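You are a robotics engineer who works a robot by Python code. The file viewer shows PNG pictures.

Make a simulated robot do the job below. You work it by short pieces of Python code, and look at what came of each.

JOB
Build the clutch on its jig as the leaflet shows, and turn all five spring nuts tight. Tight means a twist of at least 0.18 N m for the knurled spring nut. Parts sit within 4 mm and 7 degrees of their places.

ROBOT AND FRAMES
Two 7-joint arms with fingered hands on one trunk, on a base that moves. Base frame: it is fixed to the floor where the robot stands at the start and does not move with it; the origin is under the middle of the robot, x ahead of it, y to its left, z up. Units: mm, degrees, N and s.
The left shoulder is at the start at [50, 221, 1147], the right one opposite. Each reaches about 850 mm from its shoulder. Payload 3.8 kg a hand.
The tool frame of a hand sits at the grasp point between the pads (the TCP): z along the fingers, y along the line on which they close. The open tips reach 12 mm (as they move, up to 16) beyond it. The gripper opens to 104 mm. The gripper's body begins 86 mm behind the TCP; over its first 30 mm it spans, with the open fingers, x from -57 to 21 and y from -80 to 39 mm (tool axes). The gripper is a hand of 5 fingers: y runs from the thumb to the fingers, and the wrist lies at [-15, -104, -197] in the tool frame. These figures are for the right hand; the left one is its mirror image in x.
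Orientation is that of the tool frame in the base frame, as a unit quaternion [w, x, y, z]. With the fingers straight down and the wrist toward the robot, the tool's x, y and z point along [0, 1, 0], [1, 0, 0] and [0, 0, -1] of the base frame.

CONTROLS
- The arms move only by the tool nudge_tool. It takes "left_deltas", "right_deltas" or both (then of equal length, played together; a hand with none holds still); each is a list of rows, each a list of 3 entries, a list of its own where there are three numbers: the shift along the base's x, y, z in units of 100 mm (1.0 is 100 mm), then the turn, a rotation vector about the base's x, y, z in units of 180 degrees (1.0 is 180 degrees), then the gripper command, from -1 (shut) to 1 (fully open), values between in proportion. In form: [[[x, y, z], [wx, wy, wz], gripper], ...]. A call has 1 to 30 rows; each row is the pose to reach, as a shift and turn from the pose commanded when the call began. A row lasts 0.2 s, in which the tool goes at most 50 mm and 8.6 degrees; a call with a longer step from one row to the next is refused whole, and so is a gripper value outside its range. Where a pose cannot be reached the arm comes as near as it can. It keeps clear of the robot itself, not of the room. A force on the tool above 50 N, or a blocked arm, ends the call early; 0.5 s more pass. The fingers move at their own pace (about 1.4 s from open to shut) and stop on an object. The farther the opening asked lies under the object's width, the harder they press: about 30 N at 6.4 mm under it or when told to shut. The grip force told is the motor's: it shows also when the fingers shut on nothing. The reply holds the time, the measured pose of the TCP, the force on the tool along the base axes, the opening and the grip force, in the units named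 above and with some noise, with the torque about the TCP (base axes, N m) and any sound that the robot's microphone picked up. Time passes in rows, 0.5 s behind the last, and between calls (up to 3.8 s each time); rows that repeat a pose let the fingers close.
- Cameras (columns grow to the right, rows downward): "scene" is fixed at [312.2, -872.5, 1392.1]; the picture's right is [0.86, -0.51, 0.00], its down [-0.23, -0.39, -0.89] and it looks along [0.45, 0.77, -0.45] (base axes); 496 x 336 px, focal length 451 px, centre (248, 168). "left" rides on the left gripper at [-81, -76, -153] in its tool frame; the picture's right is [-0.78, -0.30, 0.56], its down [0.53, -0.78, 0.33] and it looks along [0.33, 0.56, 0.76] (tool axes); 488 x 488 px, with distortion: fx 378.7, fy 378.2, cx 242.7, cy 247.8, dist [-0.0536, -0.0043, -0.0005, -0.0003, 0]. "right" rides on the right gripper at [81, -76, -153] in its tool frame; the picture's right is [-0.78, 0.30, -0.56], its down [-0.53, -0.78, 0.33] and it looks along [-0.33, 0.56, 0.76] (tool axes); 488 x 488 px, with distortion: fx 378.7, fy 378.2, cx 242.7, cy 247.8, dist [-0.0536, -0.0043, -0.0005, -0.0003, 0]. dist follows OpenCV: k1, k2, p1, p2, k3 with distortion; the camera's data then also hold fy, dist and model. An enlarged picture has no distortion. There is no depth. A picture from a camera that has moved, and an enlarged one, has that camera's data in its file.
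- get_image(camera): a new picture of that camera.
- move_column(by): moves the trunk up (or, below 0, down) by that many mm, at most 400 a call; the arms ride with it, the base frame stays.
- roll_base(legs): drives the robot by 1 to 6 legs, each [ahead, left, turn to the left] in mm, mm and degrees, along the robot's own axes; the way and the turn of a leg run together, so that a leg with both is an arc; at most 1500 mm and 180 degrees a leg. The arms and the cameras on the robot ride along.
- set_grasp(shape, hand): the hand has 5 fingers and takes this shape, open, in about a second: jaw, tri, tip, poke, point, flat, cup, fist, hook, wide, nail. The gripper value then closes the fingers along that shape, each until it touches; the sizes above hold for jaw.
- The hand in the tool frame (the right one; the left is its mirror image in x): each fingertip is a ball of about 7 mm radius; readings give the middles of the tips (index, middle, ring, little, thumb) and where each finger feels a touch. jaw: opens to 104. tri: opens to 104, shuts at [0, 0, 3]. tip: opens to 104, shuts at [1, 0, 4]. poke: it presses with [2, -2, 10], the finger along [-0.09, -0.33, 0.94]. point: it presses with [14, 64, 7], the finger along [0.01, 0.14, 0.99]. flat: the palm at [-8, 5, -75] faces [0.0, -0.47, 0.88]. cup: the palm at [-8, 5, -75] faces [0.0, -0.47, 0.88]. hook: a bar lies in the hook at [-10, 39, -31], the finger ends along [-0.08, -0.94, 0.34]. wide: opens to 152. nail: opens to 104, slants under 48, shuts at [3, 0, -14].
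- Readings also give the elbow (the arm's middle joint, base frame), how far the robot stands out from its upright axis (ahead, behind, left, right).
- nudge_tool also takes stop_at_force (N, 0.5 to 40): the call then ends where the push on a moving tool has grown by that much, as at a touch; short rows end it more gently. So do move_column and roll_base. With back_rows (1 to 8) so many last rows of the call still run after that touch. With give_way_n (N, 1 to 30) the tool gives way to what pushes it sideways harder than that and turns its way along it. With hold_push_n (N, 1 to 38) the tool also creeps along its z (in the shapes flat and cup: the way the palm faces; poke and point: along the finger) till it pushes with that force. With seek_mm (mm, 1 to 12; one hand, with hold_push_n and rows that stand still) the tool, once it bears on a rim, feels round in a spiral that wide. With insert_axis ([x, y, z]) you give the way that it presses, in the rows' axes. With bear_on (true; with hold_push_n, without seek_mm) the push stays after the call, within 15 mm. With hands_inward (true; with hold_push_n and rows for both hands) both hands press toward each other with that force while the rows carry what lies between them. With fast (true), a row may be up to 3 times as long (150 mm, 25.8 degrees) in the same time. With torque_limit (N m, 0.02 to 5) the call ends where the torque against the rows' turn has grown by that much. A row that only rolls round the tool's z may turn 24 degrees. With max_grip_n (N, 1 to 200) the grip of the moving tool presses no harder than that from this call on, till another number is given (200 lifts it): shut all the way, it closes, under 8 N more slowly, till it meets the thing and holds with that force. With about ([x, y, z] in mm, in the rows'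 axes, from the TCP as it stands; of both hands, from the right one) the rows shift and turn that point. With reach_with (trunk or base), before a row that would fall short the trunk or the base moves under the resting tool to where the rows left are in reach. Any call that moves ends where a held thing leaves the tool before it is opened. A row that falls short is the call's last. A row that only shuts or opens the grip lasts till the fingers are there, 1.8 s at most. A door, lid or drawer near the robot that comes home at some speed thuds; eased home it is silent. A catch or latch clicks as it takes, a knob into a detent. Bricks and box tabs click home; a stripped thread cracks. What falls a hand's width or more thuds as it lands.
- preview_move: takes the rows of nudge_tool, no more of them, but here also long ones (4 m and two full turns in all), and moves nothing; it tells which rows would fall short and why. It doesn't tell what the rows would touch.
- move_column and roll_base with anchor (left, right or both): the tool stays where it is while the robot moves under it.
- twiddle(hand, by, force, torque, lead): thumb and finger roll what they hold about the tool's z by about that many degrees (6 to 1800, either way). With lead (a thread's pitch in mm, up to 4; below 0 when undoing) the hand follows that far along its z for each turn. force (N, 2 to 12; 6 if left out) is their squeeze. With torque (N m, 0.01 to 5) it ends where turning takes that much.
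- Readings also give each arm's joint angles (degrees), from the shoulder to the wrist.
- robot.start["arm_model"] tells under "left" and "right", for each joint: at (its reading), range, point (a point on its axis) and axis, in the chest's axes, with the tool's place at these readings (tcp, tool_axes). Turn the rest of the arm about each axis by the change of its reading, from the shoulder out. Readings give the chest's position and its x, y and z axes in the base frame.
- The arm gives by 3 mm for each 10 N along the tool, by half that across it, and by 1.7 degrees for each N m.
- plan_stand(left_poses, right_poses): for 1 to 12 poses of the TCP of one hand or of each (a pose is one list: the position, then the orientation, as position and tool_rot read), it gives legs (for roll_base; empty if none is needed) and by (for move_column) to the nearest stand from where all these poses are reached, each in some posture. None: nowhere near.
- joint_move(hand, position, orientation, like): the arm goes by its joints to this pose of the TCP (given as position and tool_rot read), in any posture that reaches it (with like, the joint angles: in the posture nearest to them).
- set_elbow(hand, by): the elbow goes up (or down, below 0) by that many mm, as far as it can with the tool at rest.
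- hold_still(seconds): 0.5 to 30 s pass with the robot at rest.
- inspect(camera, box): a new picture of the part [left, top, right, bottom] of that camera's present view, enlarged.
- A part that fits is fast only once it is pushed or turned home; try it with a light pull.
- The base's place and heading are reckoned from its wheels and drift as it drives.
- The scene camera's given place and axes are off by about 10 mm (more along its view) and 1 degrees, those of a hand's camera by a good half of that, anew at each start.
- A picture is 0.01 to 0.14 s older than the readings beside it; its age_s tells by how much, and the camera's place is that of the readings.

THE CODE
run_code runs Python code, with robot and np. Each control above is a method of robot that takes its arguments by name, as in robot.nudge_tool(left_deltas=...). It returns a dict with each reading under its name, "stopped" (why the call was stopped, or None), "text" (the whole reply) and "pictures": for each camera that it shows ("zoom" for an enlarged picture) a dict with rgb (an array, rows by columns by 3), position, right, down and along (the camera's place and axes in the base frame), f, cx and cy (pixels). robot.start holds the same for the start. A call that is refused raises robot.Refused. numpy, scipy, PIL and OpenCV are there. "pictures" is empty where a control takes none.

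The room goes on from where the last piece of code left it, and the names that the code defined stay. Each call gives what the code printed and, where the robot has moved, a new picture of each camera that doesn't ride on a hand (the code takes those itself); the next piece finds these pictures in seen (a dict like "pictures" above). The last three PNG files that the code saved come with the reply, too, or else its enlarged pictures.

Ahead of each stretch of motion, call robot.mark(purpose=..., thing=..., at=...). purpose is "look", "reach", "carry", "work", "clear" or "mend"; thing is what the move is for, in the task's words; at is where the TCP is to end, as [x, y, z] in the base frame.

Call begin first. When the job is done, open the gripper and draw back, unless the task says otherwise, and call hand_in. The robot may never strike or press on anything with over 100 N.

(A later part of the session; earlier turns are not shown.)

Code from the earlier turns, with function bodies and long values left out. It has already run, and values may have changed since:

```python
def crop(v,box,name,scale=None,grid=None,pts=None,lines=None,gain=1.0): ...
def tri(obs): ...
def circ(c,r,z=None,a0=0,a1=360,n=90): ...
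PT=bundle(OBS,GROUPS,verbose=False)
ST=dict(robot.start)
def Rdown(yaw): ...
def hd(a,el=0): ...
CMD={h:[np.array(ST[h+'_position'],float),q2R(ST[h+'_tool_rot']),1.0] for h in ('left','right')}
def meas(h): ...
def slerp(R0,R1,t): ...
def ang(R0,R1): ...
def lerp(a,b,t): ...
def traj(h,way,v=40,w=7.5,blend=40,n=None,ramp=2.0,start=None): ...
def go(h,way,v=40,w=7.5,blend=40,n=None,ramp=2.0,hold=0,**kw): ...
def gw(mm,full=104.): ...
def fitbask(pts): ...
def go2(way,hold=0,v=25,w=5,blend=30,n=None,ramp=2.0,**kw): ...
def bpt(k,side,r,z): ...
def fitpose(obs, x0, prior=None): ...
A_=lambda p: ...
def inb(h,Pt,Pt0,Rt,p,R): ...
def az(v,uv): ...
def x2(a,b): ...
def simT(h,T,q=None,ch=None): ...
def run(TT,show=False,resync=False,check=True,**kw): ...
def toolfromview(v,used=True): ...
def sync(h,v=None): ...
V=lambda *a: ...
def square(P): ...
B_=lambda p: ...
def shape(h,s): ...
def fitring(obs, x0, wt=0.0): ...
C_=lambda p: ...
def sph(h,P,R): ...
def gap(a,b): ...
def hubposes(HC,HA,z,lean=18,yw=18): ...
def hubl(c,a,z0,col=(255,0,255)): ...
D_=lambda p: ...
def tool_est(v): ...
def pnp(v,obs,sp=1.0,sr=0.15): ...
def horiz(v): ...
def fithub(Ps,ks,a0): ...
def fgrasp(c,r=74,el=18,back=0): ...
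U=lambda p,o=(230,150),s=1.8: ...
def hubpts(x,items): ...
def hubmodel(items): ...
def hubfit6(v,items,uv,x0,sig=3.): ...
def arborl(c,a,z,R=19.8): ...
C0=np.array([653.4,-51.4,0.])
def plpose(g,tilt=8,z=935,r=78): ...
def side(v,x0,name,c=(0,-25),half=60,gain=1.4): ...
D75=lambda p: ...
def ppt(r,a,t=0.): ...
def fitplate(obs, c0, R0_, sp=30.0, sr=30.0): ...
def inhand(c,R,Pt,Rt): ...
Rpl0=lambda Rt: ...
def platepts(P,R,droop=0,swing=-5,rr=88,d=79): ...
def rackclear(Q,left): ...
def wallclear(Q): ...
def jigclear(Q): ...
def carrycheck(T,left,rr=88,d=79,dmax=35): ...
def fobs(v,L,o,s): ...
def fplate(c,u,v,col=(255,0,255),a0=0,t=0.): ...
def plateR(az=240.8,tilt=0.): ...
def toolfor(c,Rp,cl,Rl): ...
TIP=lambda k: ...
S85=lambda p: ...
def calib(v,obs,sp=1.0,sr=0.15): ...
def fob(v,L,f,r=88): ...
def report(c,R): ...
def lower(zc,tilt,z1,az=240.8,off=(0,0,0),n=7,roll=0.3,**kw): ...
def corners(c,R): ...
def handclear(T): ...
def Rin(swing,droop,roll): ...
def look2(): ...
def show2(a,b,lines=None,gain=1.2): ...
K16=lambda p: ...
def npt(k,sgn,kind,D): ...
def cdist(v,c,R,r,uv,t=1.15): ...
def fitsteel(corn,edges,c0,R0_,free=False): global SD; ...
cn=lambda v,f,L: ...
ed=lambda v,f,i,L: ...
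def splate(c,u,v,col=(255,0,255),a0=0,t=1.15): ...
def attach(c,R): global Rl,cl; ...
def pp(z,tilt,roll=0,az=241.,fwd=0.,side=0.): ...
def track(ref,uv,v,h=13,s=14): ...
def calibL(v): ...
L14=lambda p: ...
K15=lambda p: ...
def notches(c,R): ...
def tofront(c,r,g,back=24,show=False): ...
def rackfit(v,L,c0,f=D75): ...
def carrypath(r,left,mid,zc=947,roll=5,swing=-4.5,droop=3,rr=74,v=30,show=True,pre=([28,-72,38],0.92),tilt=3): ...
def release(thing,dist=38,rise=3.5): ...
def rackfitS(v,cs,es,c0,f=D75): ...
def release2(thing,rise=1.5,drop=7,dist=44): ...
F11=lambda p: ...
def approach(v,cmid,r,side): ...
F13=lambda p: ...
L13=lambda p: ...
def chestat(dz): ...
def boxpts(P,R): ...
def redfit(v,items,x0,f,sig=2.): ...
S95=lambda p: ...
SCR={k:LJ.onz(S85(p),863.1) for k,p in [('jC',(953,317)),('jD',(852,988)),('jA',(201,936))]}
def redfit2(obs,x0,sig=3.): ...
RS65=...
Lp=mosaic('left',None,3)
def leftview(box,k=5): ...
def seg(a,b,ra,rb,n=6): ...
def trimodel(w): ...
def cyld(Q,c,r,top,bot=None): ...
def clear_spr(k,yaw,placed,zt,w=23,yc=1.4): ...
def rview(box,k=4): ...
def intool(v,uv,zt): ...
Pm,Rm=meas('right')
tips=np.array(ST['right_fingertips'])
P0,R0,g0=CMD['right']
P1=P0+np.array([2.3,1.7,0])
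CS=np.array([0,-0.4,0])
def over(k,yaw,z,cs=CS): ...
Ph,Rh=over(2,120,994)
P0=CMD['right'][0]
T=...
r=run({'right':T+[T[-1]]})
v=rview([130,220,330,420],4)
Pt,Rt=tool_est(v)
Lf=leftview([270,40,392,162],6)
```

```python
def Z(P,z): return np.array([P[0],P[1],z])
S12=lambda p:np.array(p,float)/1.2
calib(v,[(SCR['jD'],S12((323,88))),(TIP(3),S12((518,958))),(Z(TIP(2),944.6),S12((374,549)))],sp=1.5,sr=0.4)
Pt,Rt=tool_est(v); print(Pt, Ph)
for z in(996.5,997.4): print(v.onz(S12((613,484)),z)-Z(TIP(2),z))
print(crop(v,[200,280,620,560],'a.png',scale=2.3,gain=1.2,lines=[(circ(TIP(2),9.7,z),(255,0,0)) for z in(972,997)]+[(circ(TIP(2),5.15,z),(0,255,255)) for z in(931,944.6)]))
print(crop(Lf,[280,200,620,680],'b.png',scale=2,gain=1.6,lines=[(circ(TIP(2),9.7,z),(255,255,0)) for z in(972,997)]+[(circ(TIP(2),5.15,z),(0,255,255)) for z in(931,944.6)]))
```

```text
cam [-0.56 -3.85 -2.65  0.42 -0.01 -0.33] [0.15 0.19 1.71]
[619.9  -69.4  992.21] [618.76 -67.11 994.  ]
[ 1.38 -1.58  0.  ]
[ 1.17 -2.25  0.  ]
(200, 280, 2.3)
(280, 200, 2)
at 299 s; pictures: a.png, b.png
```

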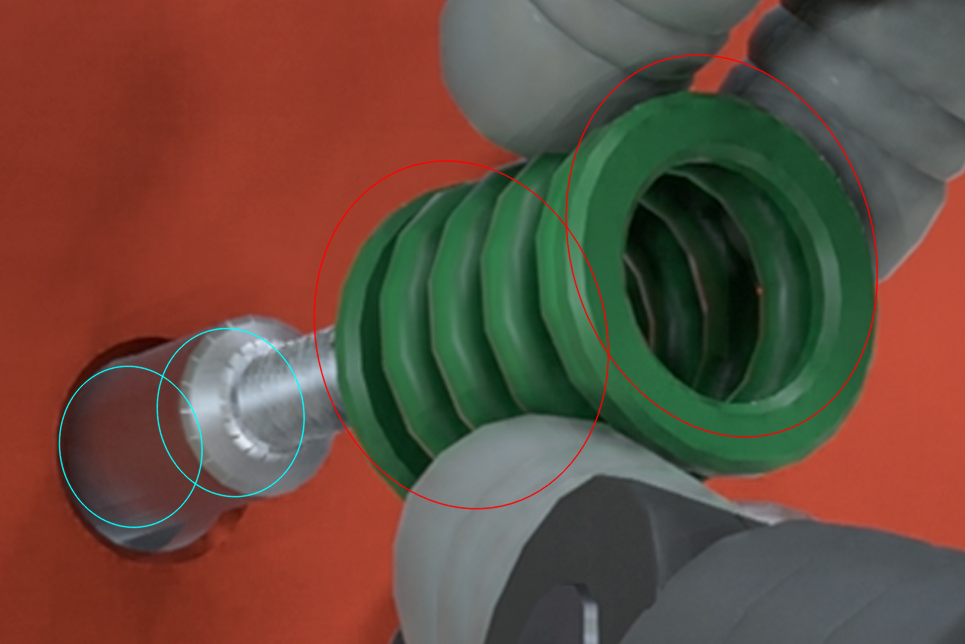

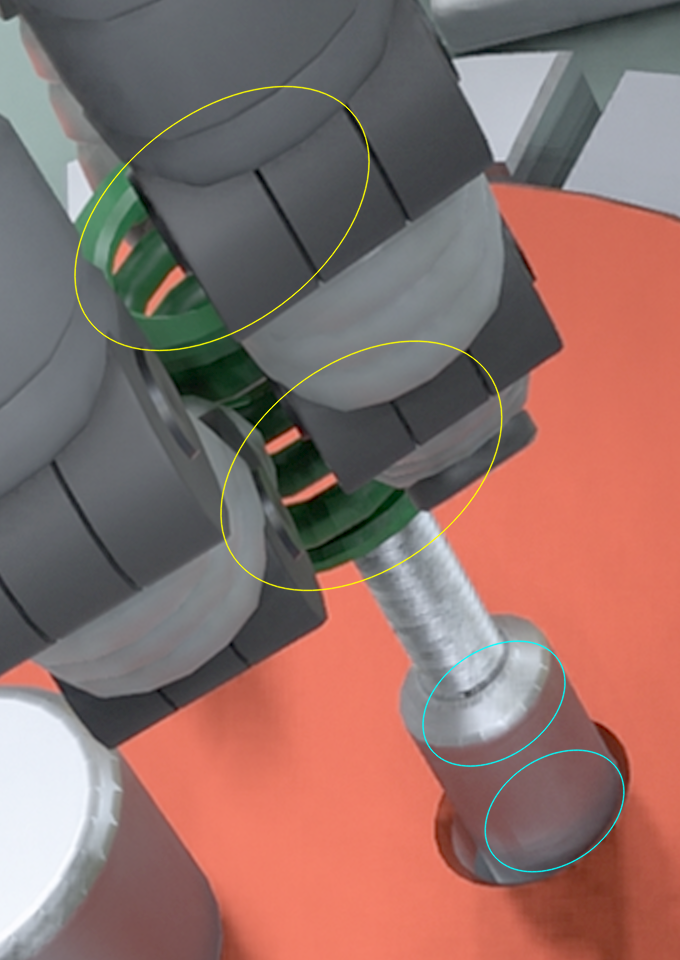

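```python
P0,R0,g0=CMD['right']; P1=P0+np.array([-1.3,2.0,0])
r=go('right',[(Z(P1,990),None,None),(Z(P1,953.6),None,None)],v=5,blend=1,stop_at_force=4)
print(r.get('right_touch'))
v=rview([130,220,330,420],4); Pt,Rt=tool_est(v); print(Pt,Ph,ang(Rt,Rh))
print(crop(v,[0,0,v.img.shape[1],v.img.shape[0]],'a.png',scale=1.2,gain=1.2,pts=[TIP(k) for k in range(5)]))
Lf=leftview([290,70,392,172],6)
print(crop(Lf,[0,0,Lf.img.shape[1],Lf.img.shape[0]],'b.png',scale=1.4,gain=1.2,lines=[(circ(TIP(2),9.7,z),(255,255,0)) for z in(931.1,956)]))
```

```text
> right_touch: [[5.5, 7.1, 4.4], [-5.7, 7.1, 2.8], -, -, [0.2, -11.1, 3.2]]
right t=301.3 P [617.2 -65.2 953.4] cmd [617.46 -65.11 953.6 ] dang 0.5 F [1.9, -1.4, 1.5] M [-0.04, 0.0, -0.01] w 13.0 gf 5.2 q [64, 21, -47, 86, 91, -99, -64]
[[5.5, 7.1, 4.4], [-5.7, 7.1, 2.8], None, None, [0.2, -11.1, 3.2]]
[617.51 -66.42 952.71] [618.76 -67.11 994.  ] 0.566763710175142
(0, 0, 1.2)
(0, 0, 1.4)
at 301 s; pictures: scene, a.png, b.png
```

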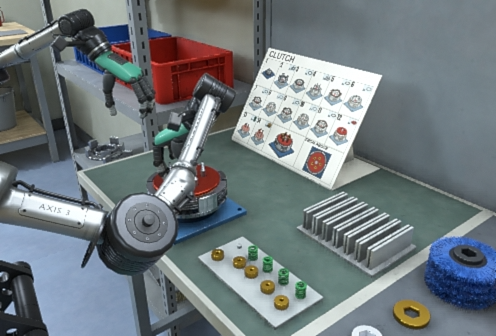

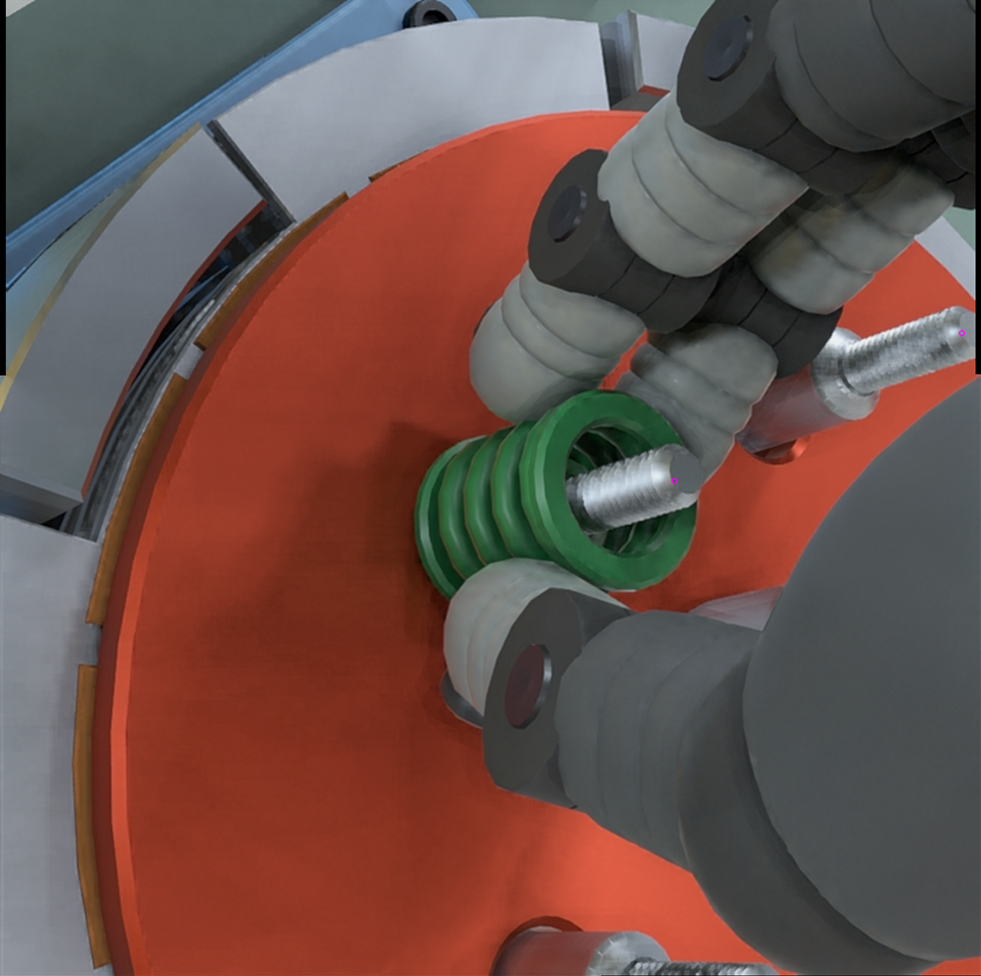

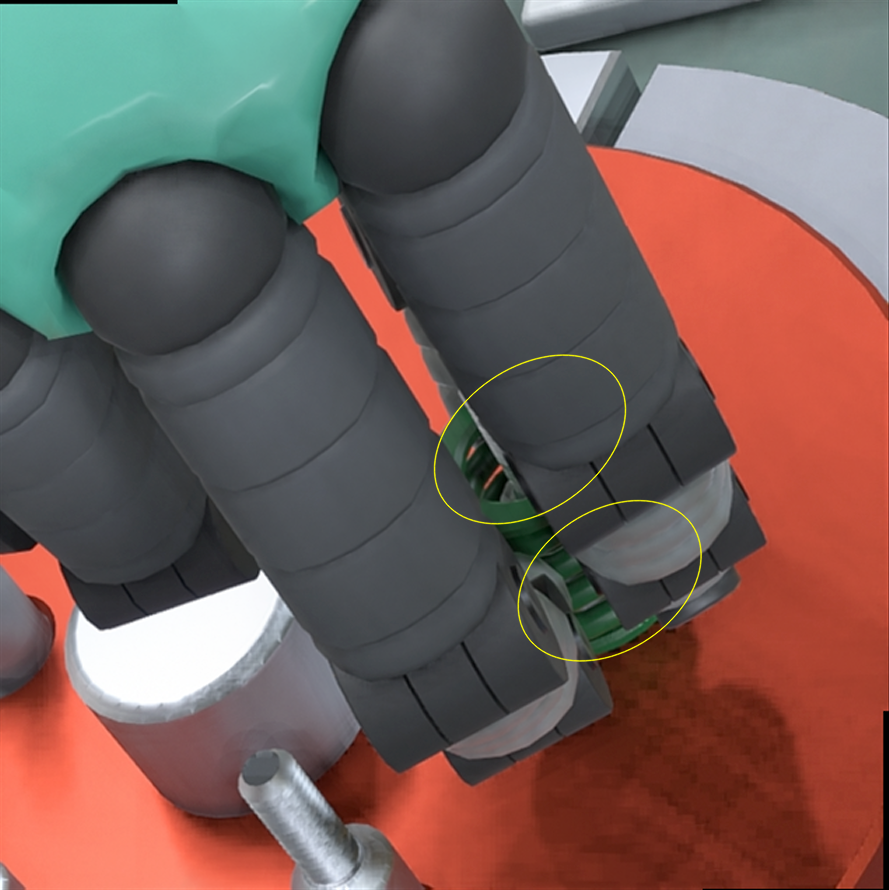

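```python
def release_and_fetch(i,yaw=65,offs=(1.2,0,0),wrel=23):
    P0,R0,g0=CMD['right']
    robot.mark(purpose='clear',thing='spring',at=[float(P0[0]),float(P0[1]),995.])
    T=[(P0,R0,gw(wrel))]*2+traj('right',[(Z(P0,992),None,gw(wrel))],v=14,start=(P0,R0,gw(wrel)))
    r=run({'right':T},max_grip_n=6)
    return r
P0,R0,g0=CMD['right']
robot.mark(purpose='clear',thing='spring',at=[float(P0[0]),float(P0[1]),995.])
r=run({'right':[(P0,R0,gw(23))]},max_grip_n=6)
print(r.get('right_touch'),ST['right_fingertips'])
def fetch(i,yaw=65,offs=(1.2,0,0)):
    P0,R0,g0=CMD['right']; R=Rdown(yaw)
    Pg=PT['s%d'%i]+0.2*hd(yaw); Pg[2]=876.6
    robot.mark(purpose='reach',thing='spring',at=[float(x) for x in Pg])
    Pc=Pg+offs
    mid=Pc+(P0-Pc)*0.22
    T=traj('right',[(Z(P0,1003),None,None),(Z(mid,1000),slerp(R0,R,0.85),gw(31)),(Z(Pc,925),R,None),(Z(Pc,895),R,None)],v=34,w=6.5,blend=[14,50,14])
    T=T[:-1]+traj('right',[(Pc,R,None)],v=9,start=T[-2],ramp=1.5)
    print([(int(np.hypot(*(p[:2]-C0[:2]))),int(np.hypot(*(p[:2]-Pc[:2]))),int(p[2])) for p,_,_ in T])
    return T,Pg
T,Pg=fetch(1)
```

```text
> right_mean force: [0.47, -0.39, 0.51]
right t=302.8 P [616.9 -64.7 953.4] cmd [617.46 -65.11 953.6 ] dang 0.5 F [-0.4, 0.6, 0.0] M [0.03, -0.01, 0.04] w 23.1 gf 0.1 q [64, 21, -47, 86, 91, -99, -64]
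None [[9.1, 17.7, 3.6], [-7.6, 19.1, 3.8], [-25.2, -6.5, -57.0], [-36.3, -6.6, -65.9], [0.4, -20.7, 2.8]]
[(38, 229, 961), (38, 229, 986), (43, 212, 1002), (58, 188, 1002), (77, 164, 1001), (99, 140, 1001), (122, 116, 1001), (145, 91, 1000), (169, 67, 997), (195, 40, 981), (215, 20, 955), (232, 3, 927), (235, 0, 903), (235, 0, 900), (235, 0, 893), (235, 0, 886), (235, 0, 879), (235, 0, 876)]
at 303 s; pictures: scene
```

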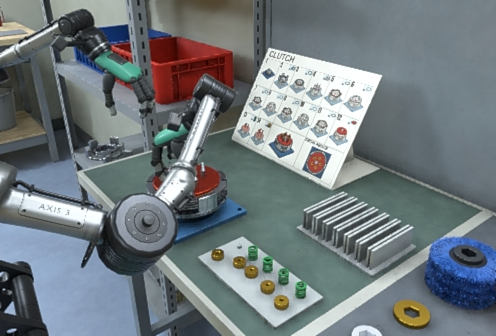

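```python
def flow(h,way,v=34,w=6.5,blend=40,a0=0.25,a1=0.12,k0=0.45,k1=0.33,start=None):
    """path with a gentle start and a slow arrival"""
    N=600; D=[tuple(start or CMD[h])]+traj(h,way,v,w,blend,n=N,ramp=0.01,start=start)
    s=np.r_[0,np.cumsum([max(np.linalg.norm(b[0]-a[0])/v,ang(a[1],b[1])/w,1e-9) for a,b in zip(D[:-1],D[1:])])]
    sp=np.minimum(1,np.minimum(a0+k0*s,a1+k1*(s[-1]-s)))
    t=np.r_[0,np.cumsum(np.diff(s)/(0.5*(sp[1:]+sp[:-1])))]
    n=int(np.ceil(t[-1])); out=[]
    for x in np.arange(1,n+1)/n*t[-1]:
        j=min(np.searchsorted(t,x,side='right')-1,N-1); out.append(lerp(D[j],D[j+1],min(1,(x-t[j])/(t[j+1]-t[j]))))
    out[-1]=D[-1]; return out
def fetch(i,yaw=65,offs=(1.2,0,0)):
    P0,R0,g0=CMD['right']; R=Rdown(yaw)
    Pg=PT['s%d'%i]+0.2*hd(yaw); Pg[2]=876.6
    robot.mark(purpose='reach',thing='spring',at=[float(x) for x in Pg])
    Pc=Pg+offs
    mid=Pc+(P0-Pc)*0.22
    T=flow('right',[(Z(P0,1005),None,None),(Z(mid,1000),slerp(R0,R,0.85),gw(31)),(Z(Pc,925),R,None),(Pc,R,None)],v=36,w=6.5,blend=[16,50,22])
    print([(int(np.hypot(*(p[:2]-C0[:2]))),int(np.hypot(*(p[:2]-Pc[:2]))),int(p[2])) for p,_,_ in T])
    return T,Pg
T,Pg=fetch(1)
r=run({'right':T},max_grip_n=6)
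print(r.get('right_touch'))
def look_spring(i):
    global v,Pt,Rt,Lf
    v=rview([170,260,292,382],4); Pt,Rt=tool_est(v); print(Pt,Pg,ang(Rt,CMD['right'][1]))
    Pm,Rm=meas('right'); zt=-(879.8-(Pm[2]+Pt[2]+CMD['right'][0][2])/3); print('zt',zt)
    print(crop(v,[0,0,v.img.shape[1],v.img.shape[0]],'a.png',scale=2,gain=1.3,lines=[((Pt+Rt@np.array([0,-0.4,zt]))+ (circ(np.zeros(3),rr,0))@Rt.T,(255,0,0)) for rr in(9.7,6.15)]))
    Lf=leftview([270,0,420,172],4)
    print(crop(Lf,[0,0,Lf.img.shape[1],Lf.img.shape[0]],'b.png',scale=1.3,gain=1.2))
    return zt
zt=look_spring(1)
```

```text
[(38, 229, 964), (38, 229, 980), (39, 223, 1003), (49, 200, 1004), (67, 176, 1003), (87, 153, 1002), (109, 129, 1002), (131, 106, 1001), (154, 82, 1000), (179, 57, 994), (203, 32, 971), (221, 14, 946), (231, 3, 925), (235, 0, 909), (235, 0, 897), (235, 0, 888), (235, 0, 881), (235, 0, 876)]
right t=306.9 P [ 680.  -286.4  878.4] cmd [ 683.18 -284.82  876.6 ] dang 0.7 F [0.0, -0.6, 0.3] M [-0.01, 0.0, 0.02] w 30.7 gf 0.1 q [42, 51, -31, 93, 84, -73, -44]
None
[ 680.88 -286.31  877.42] [ 681.98 -284.82  876.6 ] 0.6928900709738776
zt -2.3272026117630276
(0, 0, 2)
(0, 0, 1.3)
at 307 s; pictures: scene, a.png, b.png
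```

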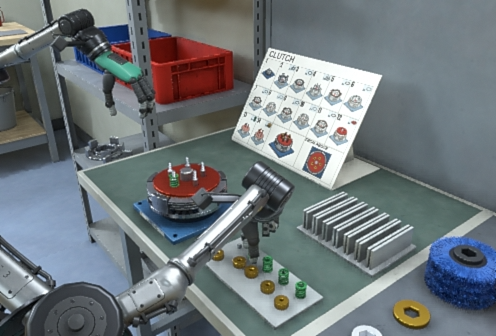

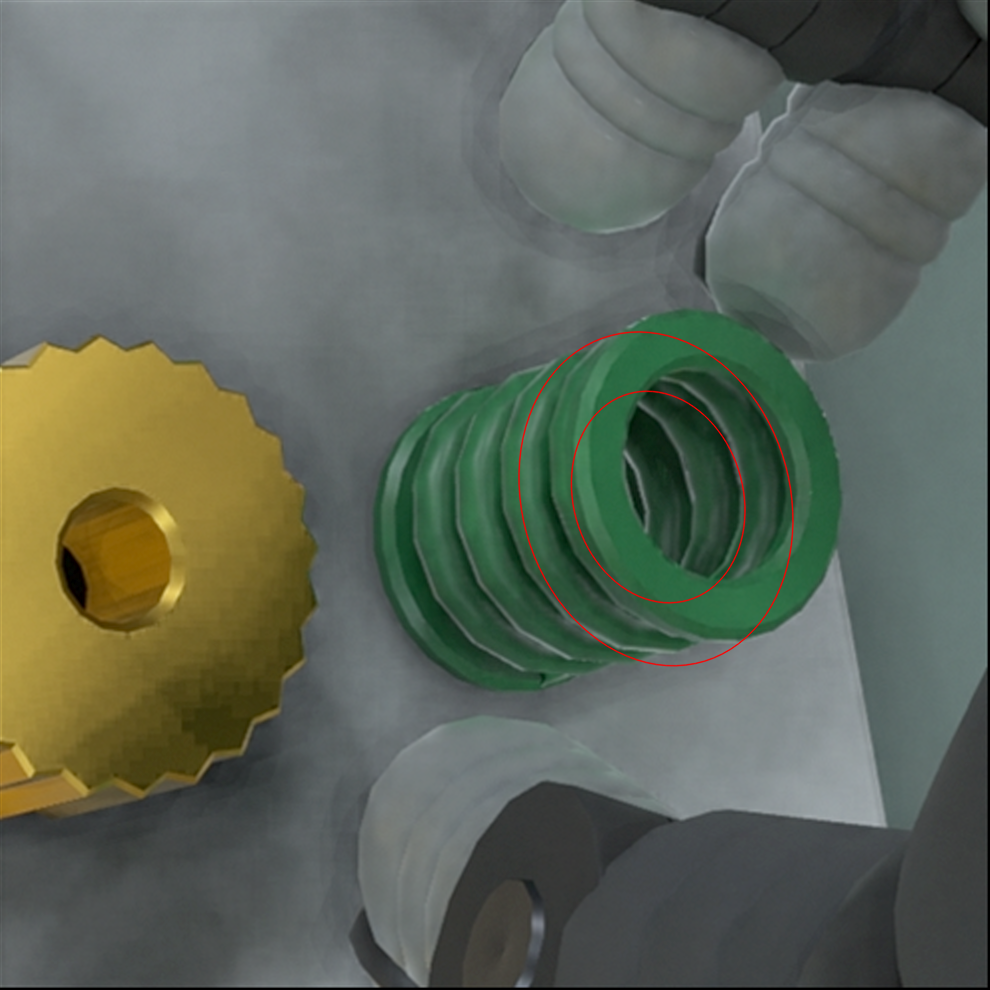

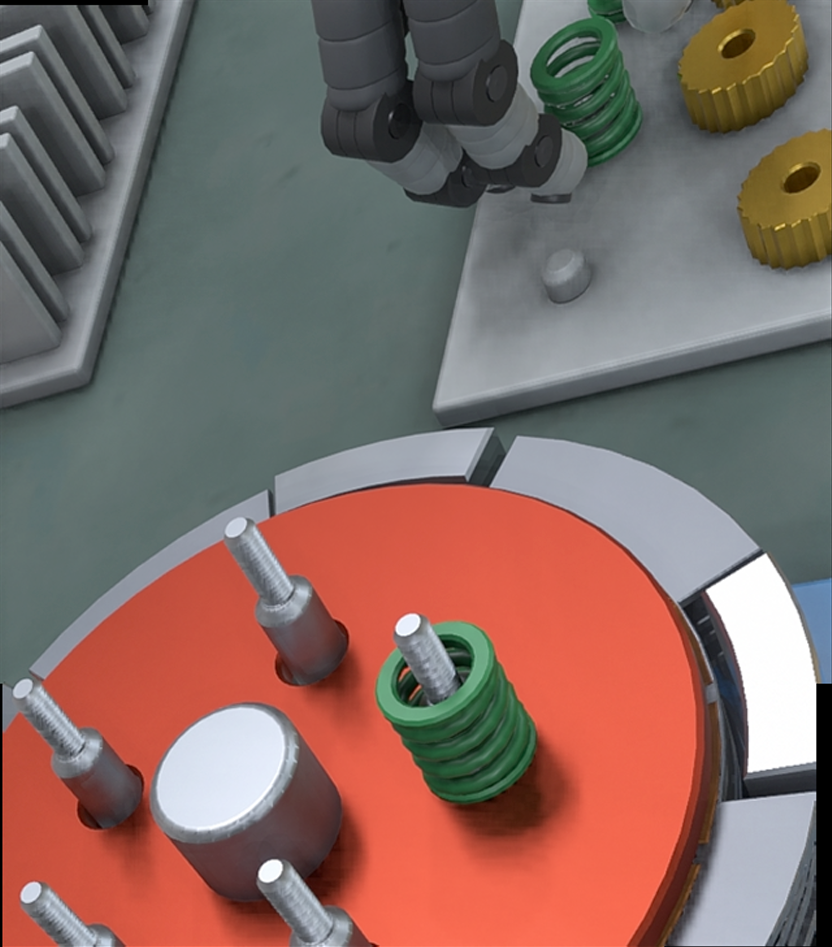

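```python
REFS=np.array([-1.3,1.08,0])
def take_spring(uv,zt,k,yaw):
    global r,Ph,Rh
    d=intool(v,np.array(uv)/2,zt)-REFS; d[2]=0
    P0,R0,g0=CMD['right']; P1=P0+R0@d*1.15+np.array([0,0,-3.4-zt]); print('shift',P1-P0)
    T=[(P0+(P1-P0)*0.6,R0,gw(29)),(P1,R0,gw(24))]+[(P1,R0,-1)]*2
    r=run({'right':T},max_grip_n=6); print(r.get('right_touch'))
    t=r.get('right_touch')
    assert 11.5<ST['right_width']<15.5 and ST['right_grasp_force']>4 and t[0] and t[1] and t[4]
    Ph,Rh=over(k,yaw,994)
    robot.mark(purpose='carry',thing='spring',at=[float(Ph[0]),float(Ph[1]),953.])
    P0=CMD['right'][0]; u=(Ph-P0); u[2]=0; u/=np.linalg.norm(u)
    T=flow('right',[(Z(P0,925),None,None),(Z(P0+u*55,1004),slerp(R0,Rh,0.2),None),(Z(Ph-u*12,1006),slerp(R0,Rh,0.97),None),(Ph,Rh,None)],v=34,w=6,blend=[25,45,10],a1=0.2,k1=0.5)
    print([(int(np.hypot(*(p[:2]-C0[:2]))),int(p[2])) for p,_,_ in T])
    r=run({'right':T+[T[-1]]}); print(r.get('right_touch'))
    look_stud(k)
def look_stud(k,zs=(972,997)):
    global v,Pt,Rt,Lf
    v=rview([110,200,350,440],4); Pt,Rt=tool_est(v); print(Pt,Ph,ang(Rt,Rh))
    print(crop(v,[0,0,v.img.shape[1],v.img.shape[0]],'a.png',scale=1.0,gain=1.2,pts=[TIP(j) for j in range(5)]))
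    c=Lp.proj(Z(TIP(k),965))/3-[Lp.cx/3-242.7,Lp.cy/3-247.8]
    Lf=leftview([int(c[0]-40),int(c[1]-40),int(c[0]+40),int(c[1]+40)],6)
    print(crop(Lf,[0,0,Lf.img.shape[1],Lf.img.shape[0]],'b.png',scale=2,gain=1.3,pts=[TIP(j) for j in range(5)],lines=[(circ(TIP(k),9.7,z),(255,255,0)) for z in zs]))
take_spring((710,474),-2.1,0,20)
```

```text
shift [ 2.46  0.81 -1.3 ]
  > right_mean force: [-0.5, -0.5, 0.08]
  > right_touch: [[6.0, 9.5, 2.7], [-5.4, 7.9, 2.4], -, -, [0.7, -9.0, 2.8]]
right t=308.9 P [ 682.5 -285.7  875.6] cmd [ 685.64 -284.    875.3 ] dang 0.7 F [-0.7, -0.8, 0.3] M [-0.01, -0.01, -0.02] w 15.4 gf 4.1 q [42, 50, -32, 92, 84, -73, -45]
[[6.0, 9.5, 2.7], [-5.4, 7.9, 2.4], None, None, [0.7, -9.0, 2.8]]
[(234, 885), (234, 901), (230, 924), (215, 953), (195, 979), (169, 997), (138, 1004), (106, 1004), (74, 1005), (43, 1005), (21, 1005), (25, 1005), (33, 999), (38, 994)]
  > right_touch: [[7.5, 10.3, 3.7], [-4.7, 7.8, 2.4], -, -, [1.7, -9.2, 3.0]]
right t=312.2 P [672.9 -18.7 994. ] cmd [672.2  -18.02 994.  ] dang 0.7 F [-0.7, -0.3, -0.7] M [-0.02, -0.02, -0.02] w 15.4 gf 5.4 q [66, 18, -54, 105, 36, -93, 43]
[[7.5, 10.3, 3.7], [-4.7, 7.8, 2.4], None, None, [1.7, -9.2, 3.0]]
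[672.05 -17.88 994.29] [672.2  -18.02 994.  ] 0.6033418532063775
(0, 0, 1.0)
(0, 0, 2)
at 312 s; pictures: scene, a.png, b.png
```

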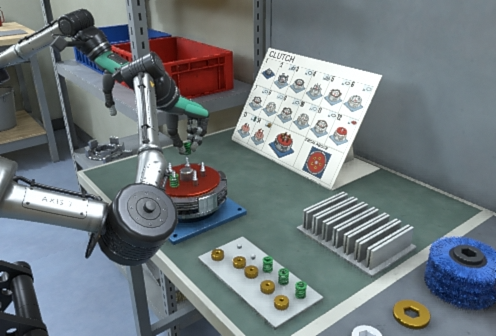

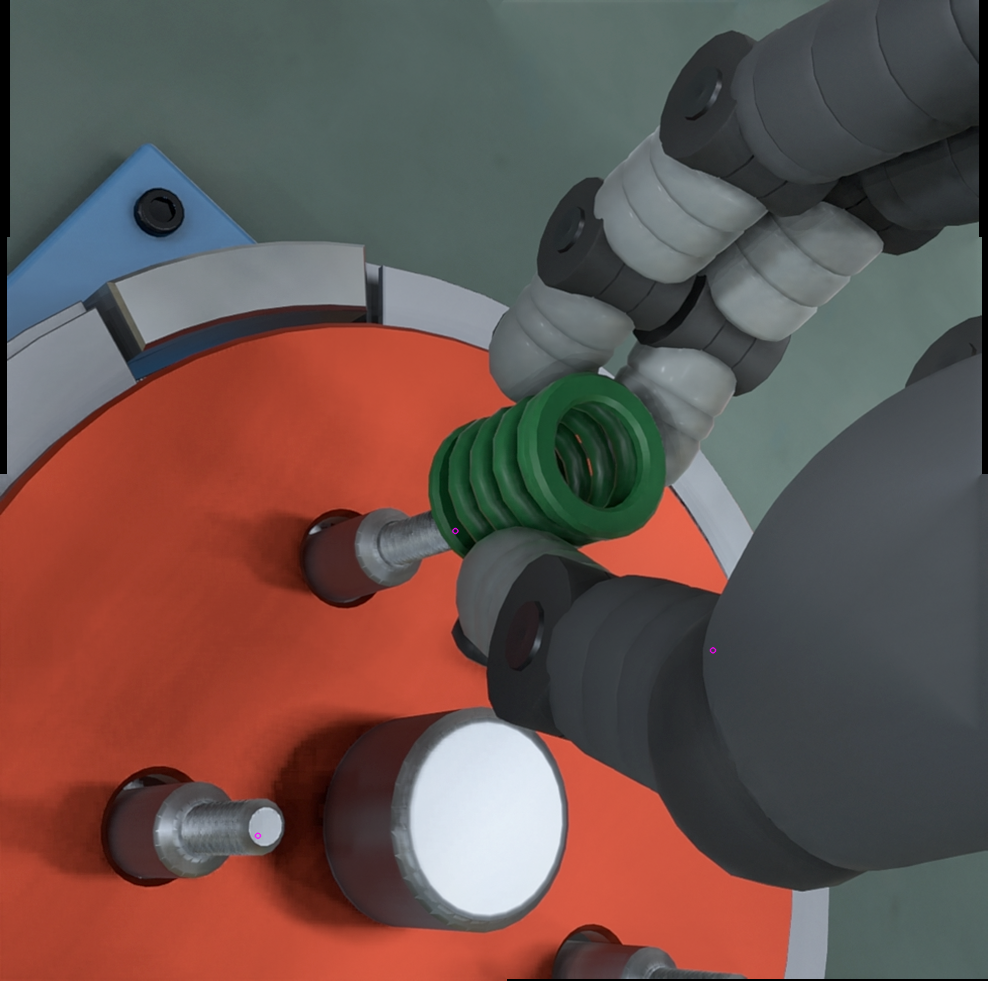

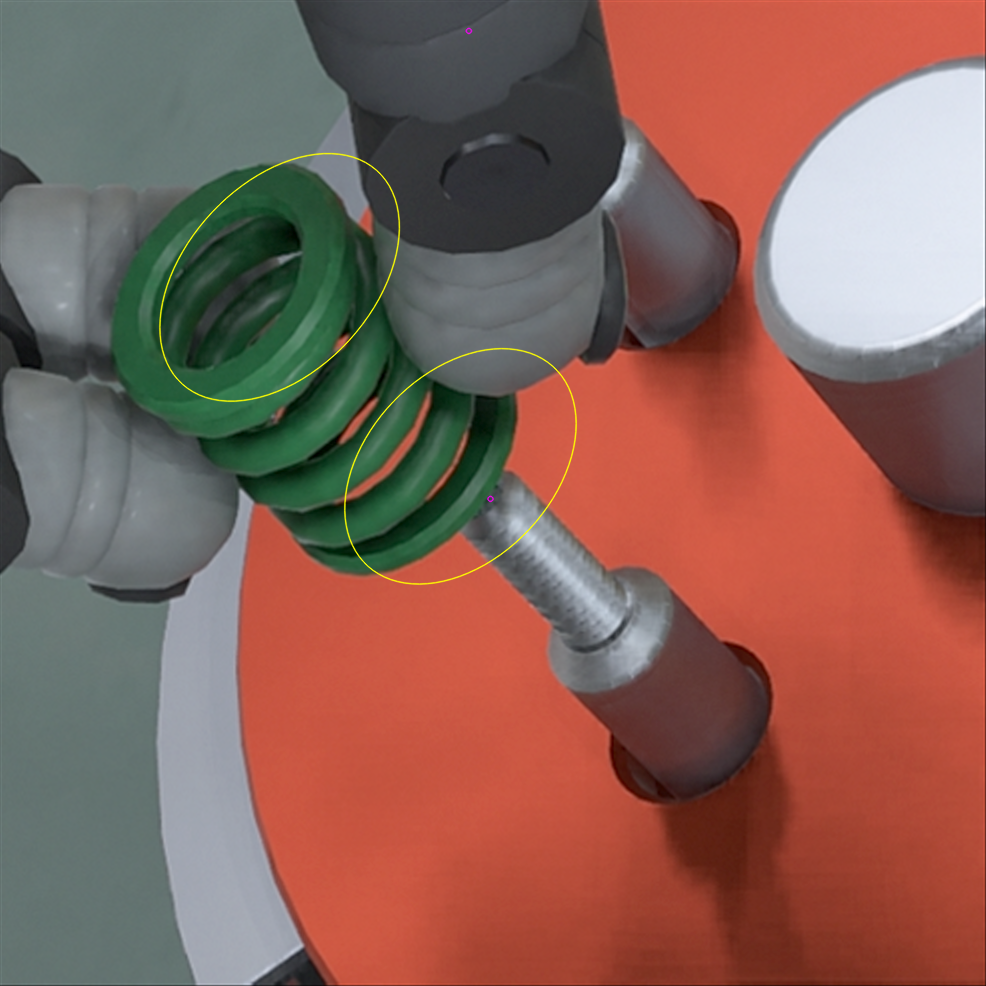

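```python
calib(v,[(SCR['jA'],np.array((159,212))),(TIP(1),np.array((265,826))),(Z(C0,951.7),np.array((486,818))),(Z(TIP(0),947.3),np.array((388,547)))],sp=1.5,sr=0.4)
P,res=tri([(v,np.array((599,453))),(Lf,np.array((237,283))/2)]); print(P-TIP(0),P[2],res)
print(Lf.onz(np.array((403,457))/2,P[2]-24.8)-TIP(0))
print(crop(v,[280,330,700,620],'a.png',scale=2.3,gain=1.2,lines=[(circ(P,9.7,z),(255,0,0)) for z in(P[2],P[2]-24.8)]+[(circ(TIP(0),5.4,z),(0,255,255)) for z in(931,947.3)]))
print(crop(Lf,[0,0,490,490],'b.png',scale=2,gain=1.3,lines=[(circ(P,9.7,z),(255,255,0)) for z in(P[2],P[2]-24.8)]+[(circ(TIP(0),5.4,z),(0,255,255)) for z in(931,947.3)]))
```

```text
cam [ 0.25 -0.46 -0.95  0.2   0.22 -0.44] [0.07 0.17 0.59 0.39]
[ 1.81  1.62 31.37] 998.6745775297404 [0.09 0.09]
[3.65 0.52 6.57]
(280, 330, 2.3)
(0, 0, 2)
at 312 s; pictures: a.png, b.png
```

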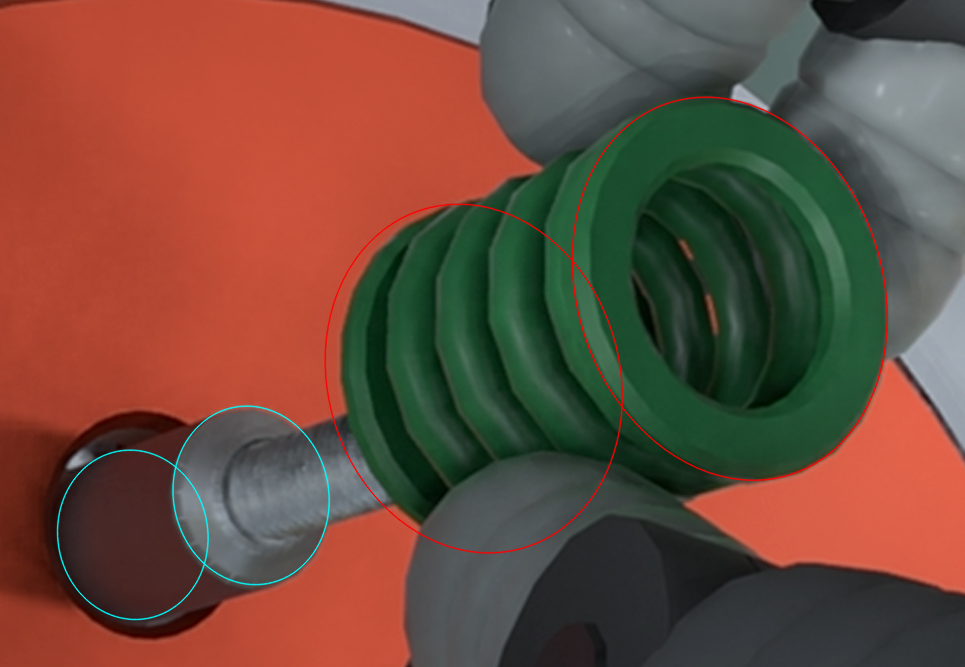

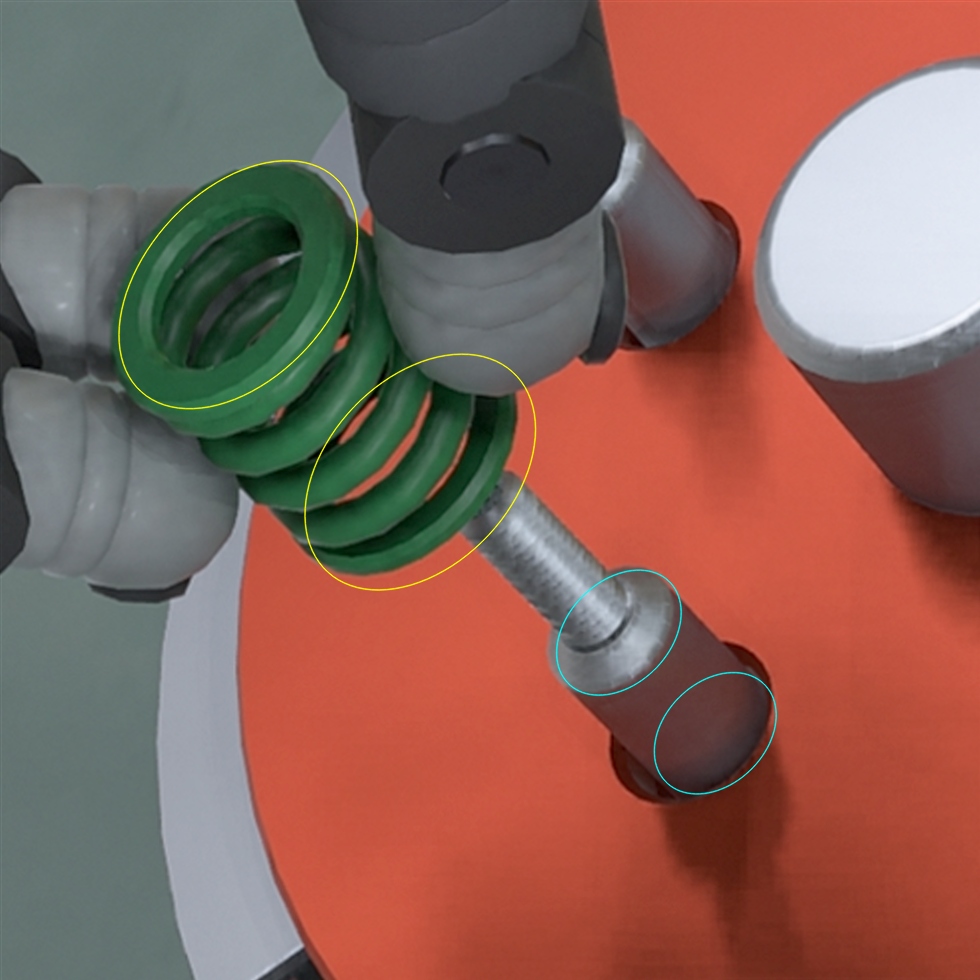

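```python
print([round(clear_spr(0,20,[],z,w=21,yc=0),1) for z in(953,951,950)])
def seat_spring(k,dxy,zc=951.3):
    global r
    P0,R0,g0=CMD['right']; P1=P0+np.array([dxy[0],dxy[1],0])
    r=go('right',[(Z(P1,990),None,None),(Z(P1,zc),None,None)],v=5,blend=1,stop_at_force=4)
    print(r.get('right_touch'))
    look_stud(k,(931.1,953.6))
seat_spring(0,(-1.7,-1.5))
```

```text
[np.float64(5.9), np.float64(5.5), np.float64(5.2)]
  > right_touch: [[5.5, 10.0, 2.9], [-5.1, 8.7, 3.3], -, -, [1.5, -8.2, 3.3]]
right t=314.8 P [670.1 -20.6 951. ] cmd [670.5  -19.52 951.3 ] dang 0.7 F [1.7, -1.4, 1.3] M [0.03, -0.03, 0.01] w 15.0 gf 6.3 q [61, 20, -57, 105, 33, -89, 44]
[[5.5, 10.0, 2.9], [-5.1, 8.7, 3.3], None, None, [1.5, -8.2, 3.3]]
[667.99 -20.91 950.96] [672.2  -18.02 994.  ] 0.5854064510032984
(0, 0, 1.0)
(0, 0, 2)
at 315 s; pictures: scene, a.png, b.png
```

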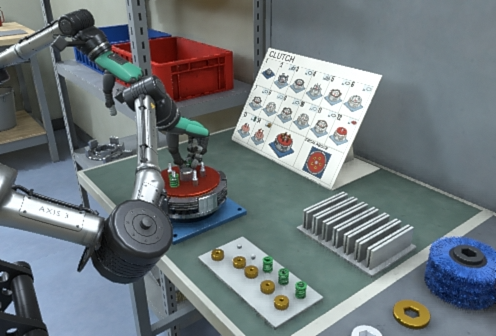

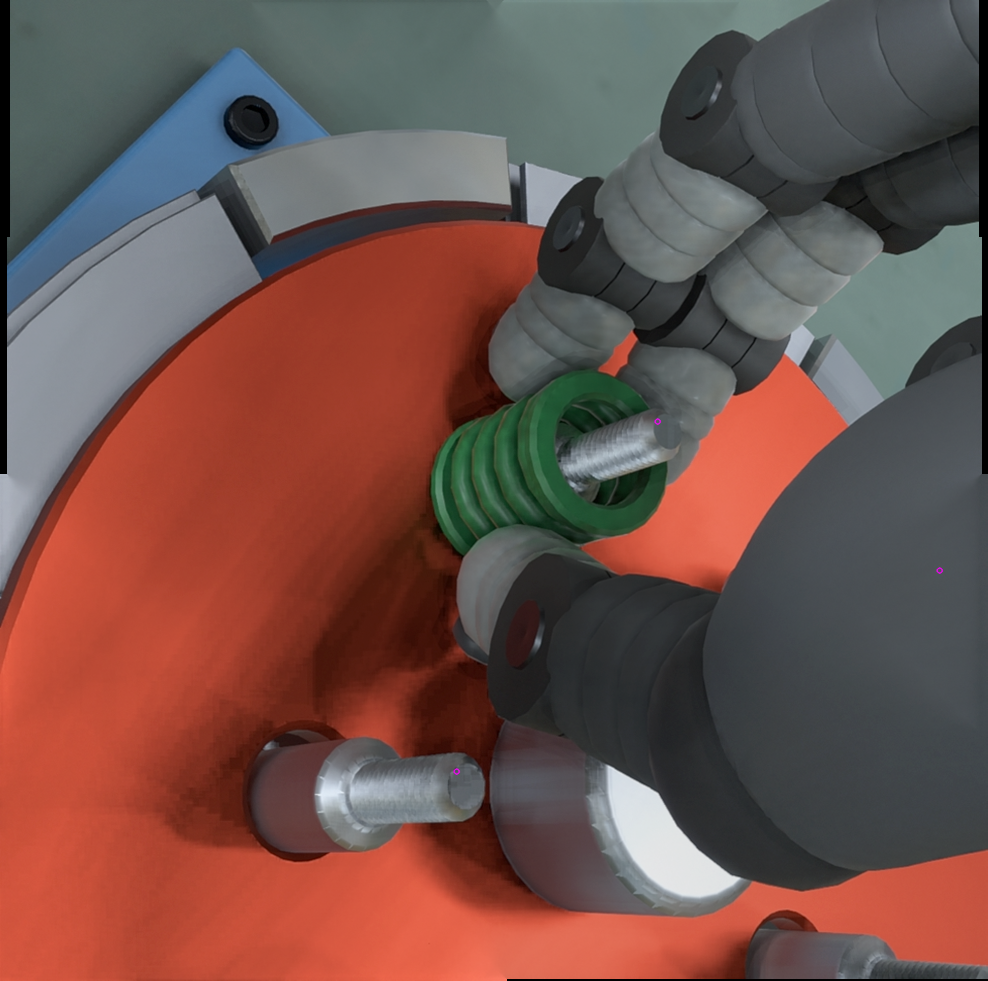

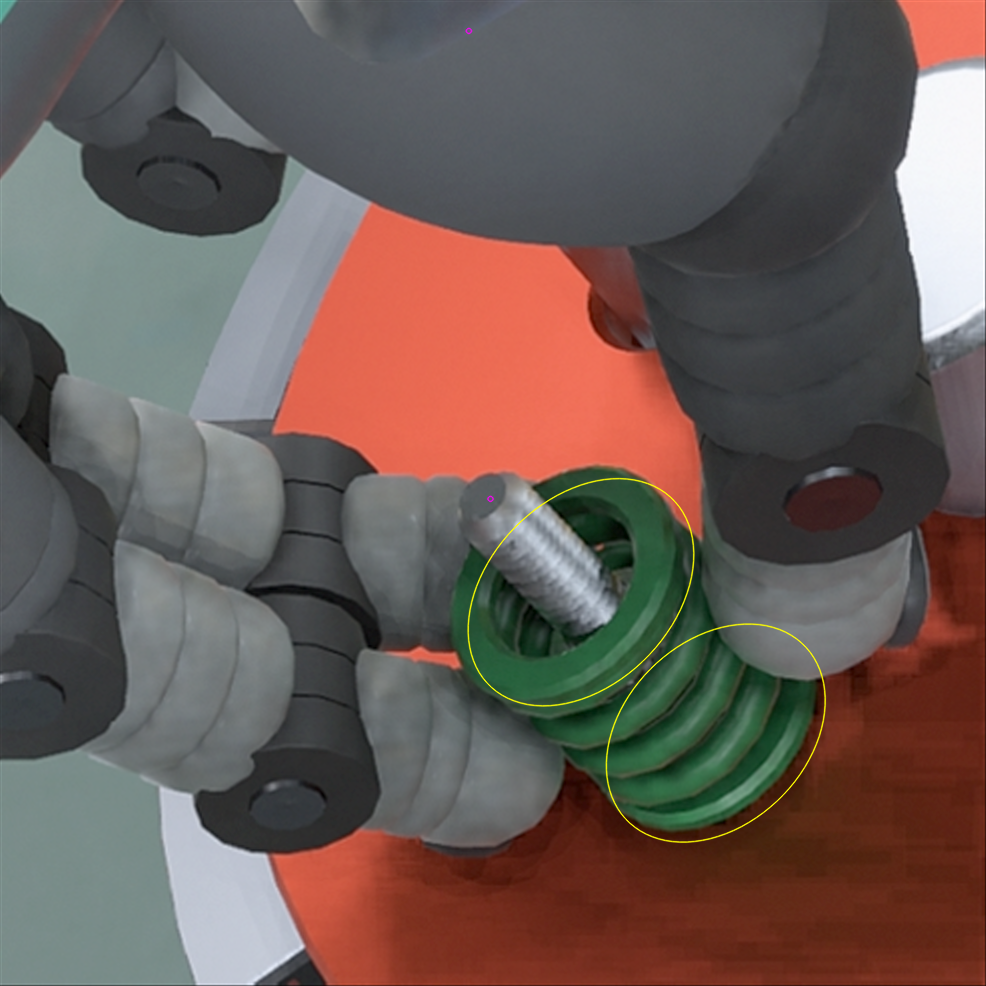

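```python
for k_,dx in((2,-1.4),(3,-1.4),(4,-1.4)): PT['s%d'%k_]=PT['s%d'%k_]+np.array([dx,0,0.1])
def release(w=21.5):
    global r
    P0,R0,g0=CMD['right']
    robot.mark(purpose='clear',thing='spring',at=[float(P0[0]),float(P0[1]),1000.])
    r=run({'right':[(P0,R0,gw(w))]},max_grip_n=6); print(r.get('right_touch'))
release()
T,Pg=fetch(2,65,(2.8,1.0,-1.2))
r=run({'right':T},max_grip_n=6); print(r.get('right_touch'))
zt=look_spring(2)
```

```text
> right_mean force: [1.11, -0.45, 0.39]
  > right_touch: [-, [-4.5, 9.5, 4.7], -, -, -]
right t=315.7 P [669.2 -18.8 950.3] cmd [670.5  -19.52 951.3 ] dang 0.7 F [0.2, -0.1, 0.3] M [0.01, -0.01, 0.0] w 18.5 gf 0.0 q [61, 19, -57, 106, 33, -89, 44]
[None, [-4.5, 9.5, 4.7], None, None, None]
[(36, 308, 962), (36, 308, 978), (31, 303, 1002), (20, 269, 1004), (46, 235, 1003), (79, 201, 1002), (112, 166, 1002), (146, 132, 1001), (180, 98, 999), (212, 66, 987), (240, 38, 967), (261, 17, 944), (274, 4, 924), (278, 0, 908), (278, 0, 895), (278, 0, 886), (278, 0, 880), (278, 0, 875)]
right t=319.8 P [ 688.1 -328.   874.4] cmd [ 690.39 -327.66  875.4 ] dang 0.4 F [1.1, -1.2, 0.4] M [0.02, 0.02, 0.03] w 30.8 gf 0.0 q [42, 52, -29, 87, 87, -75, -51]
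None
[ 687.59 -328.81  874.67] [ 687.59 -328.66  876.6 ] 0.43235710963461915
zt -4.977077609474009
(0, 0, 2)
(0, 0, 1.3)
at 320 s; pictures: scene, a.png, b.png
```

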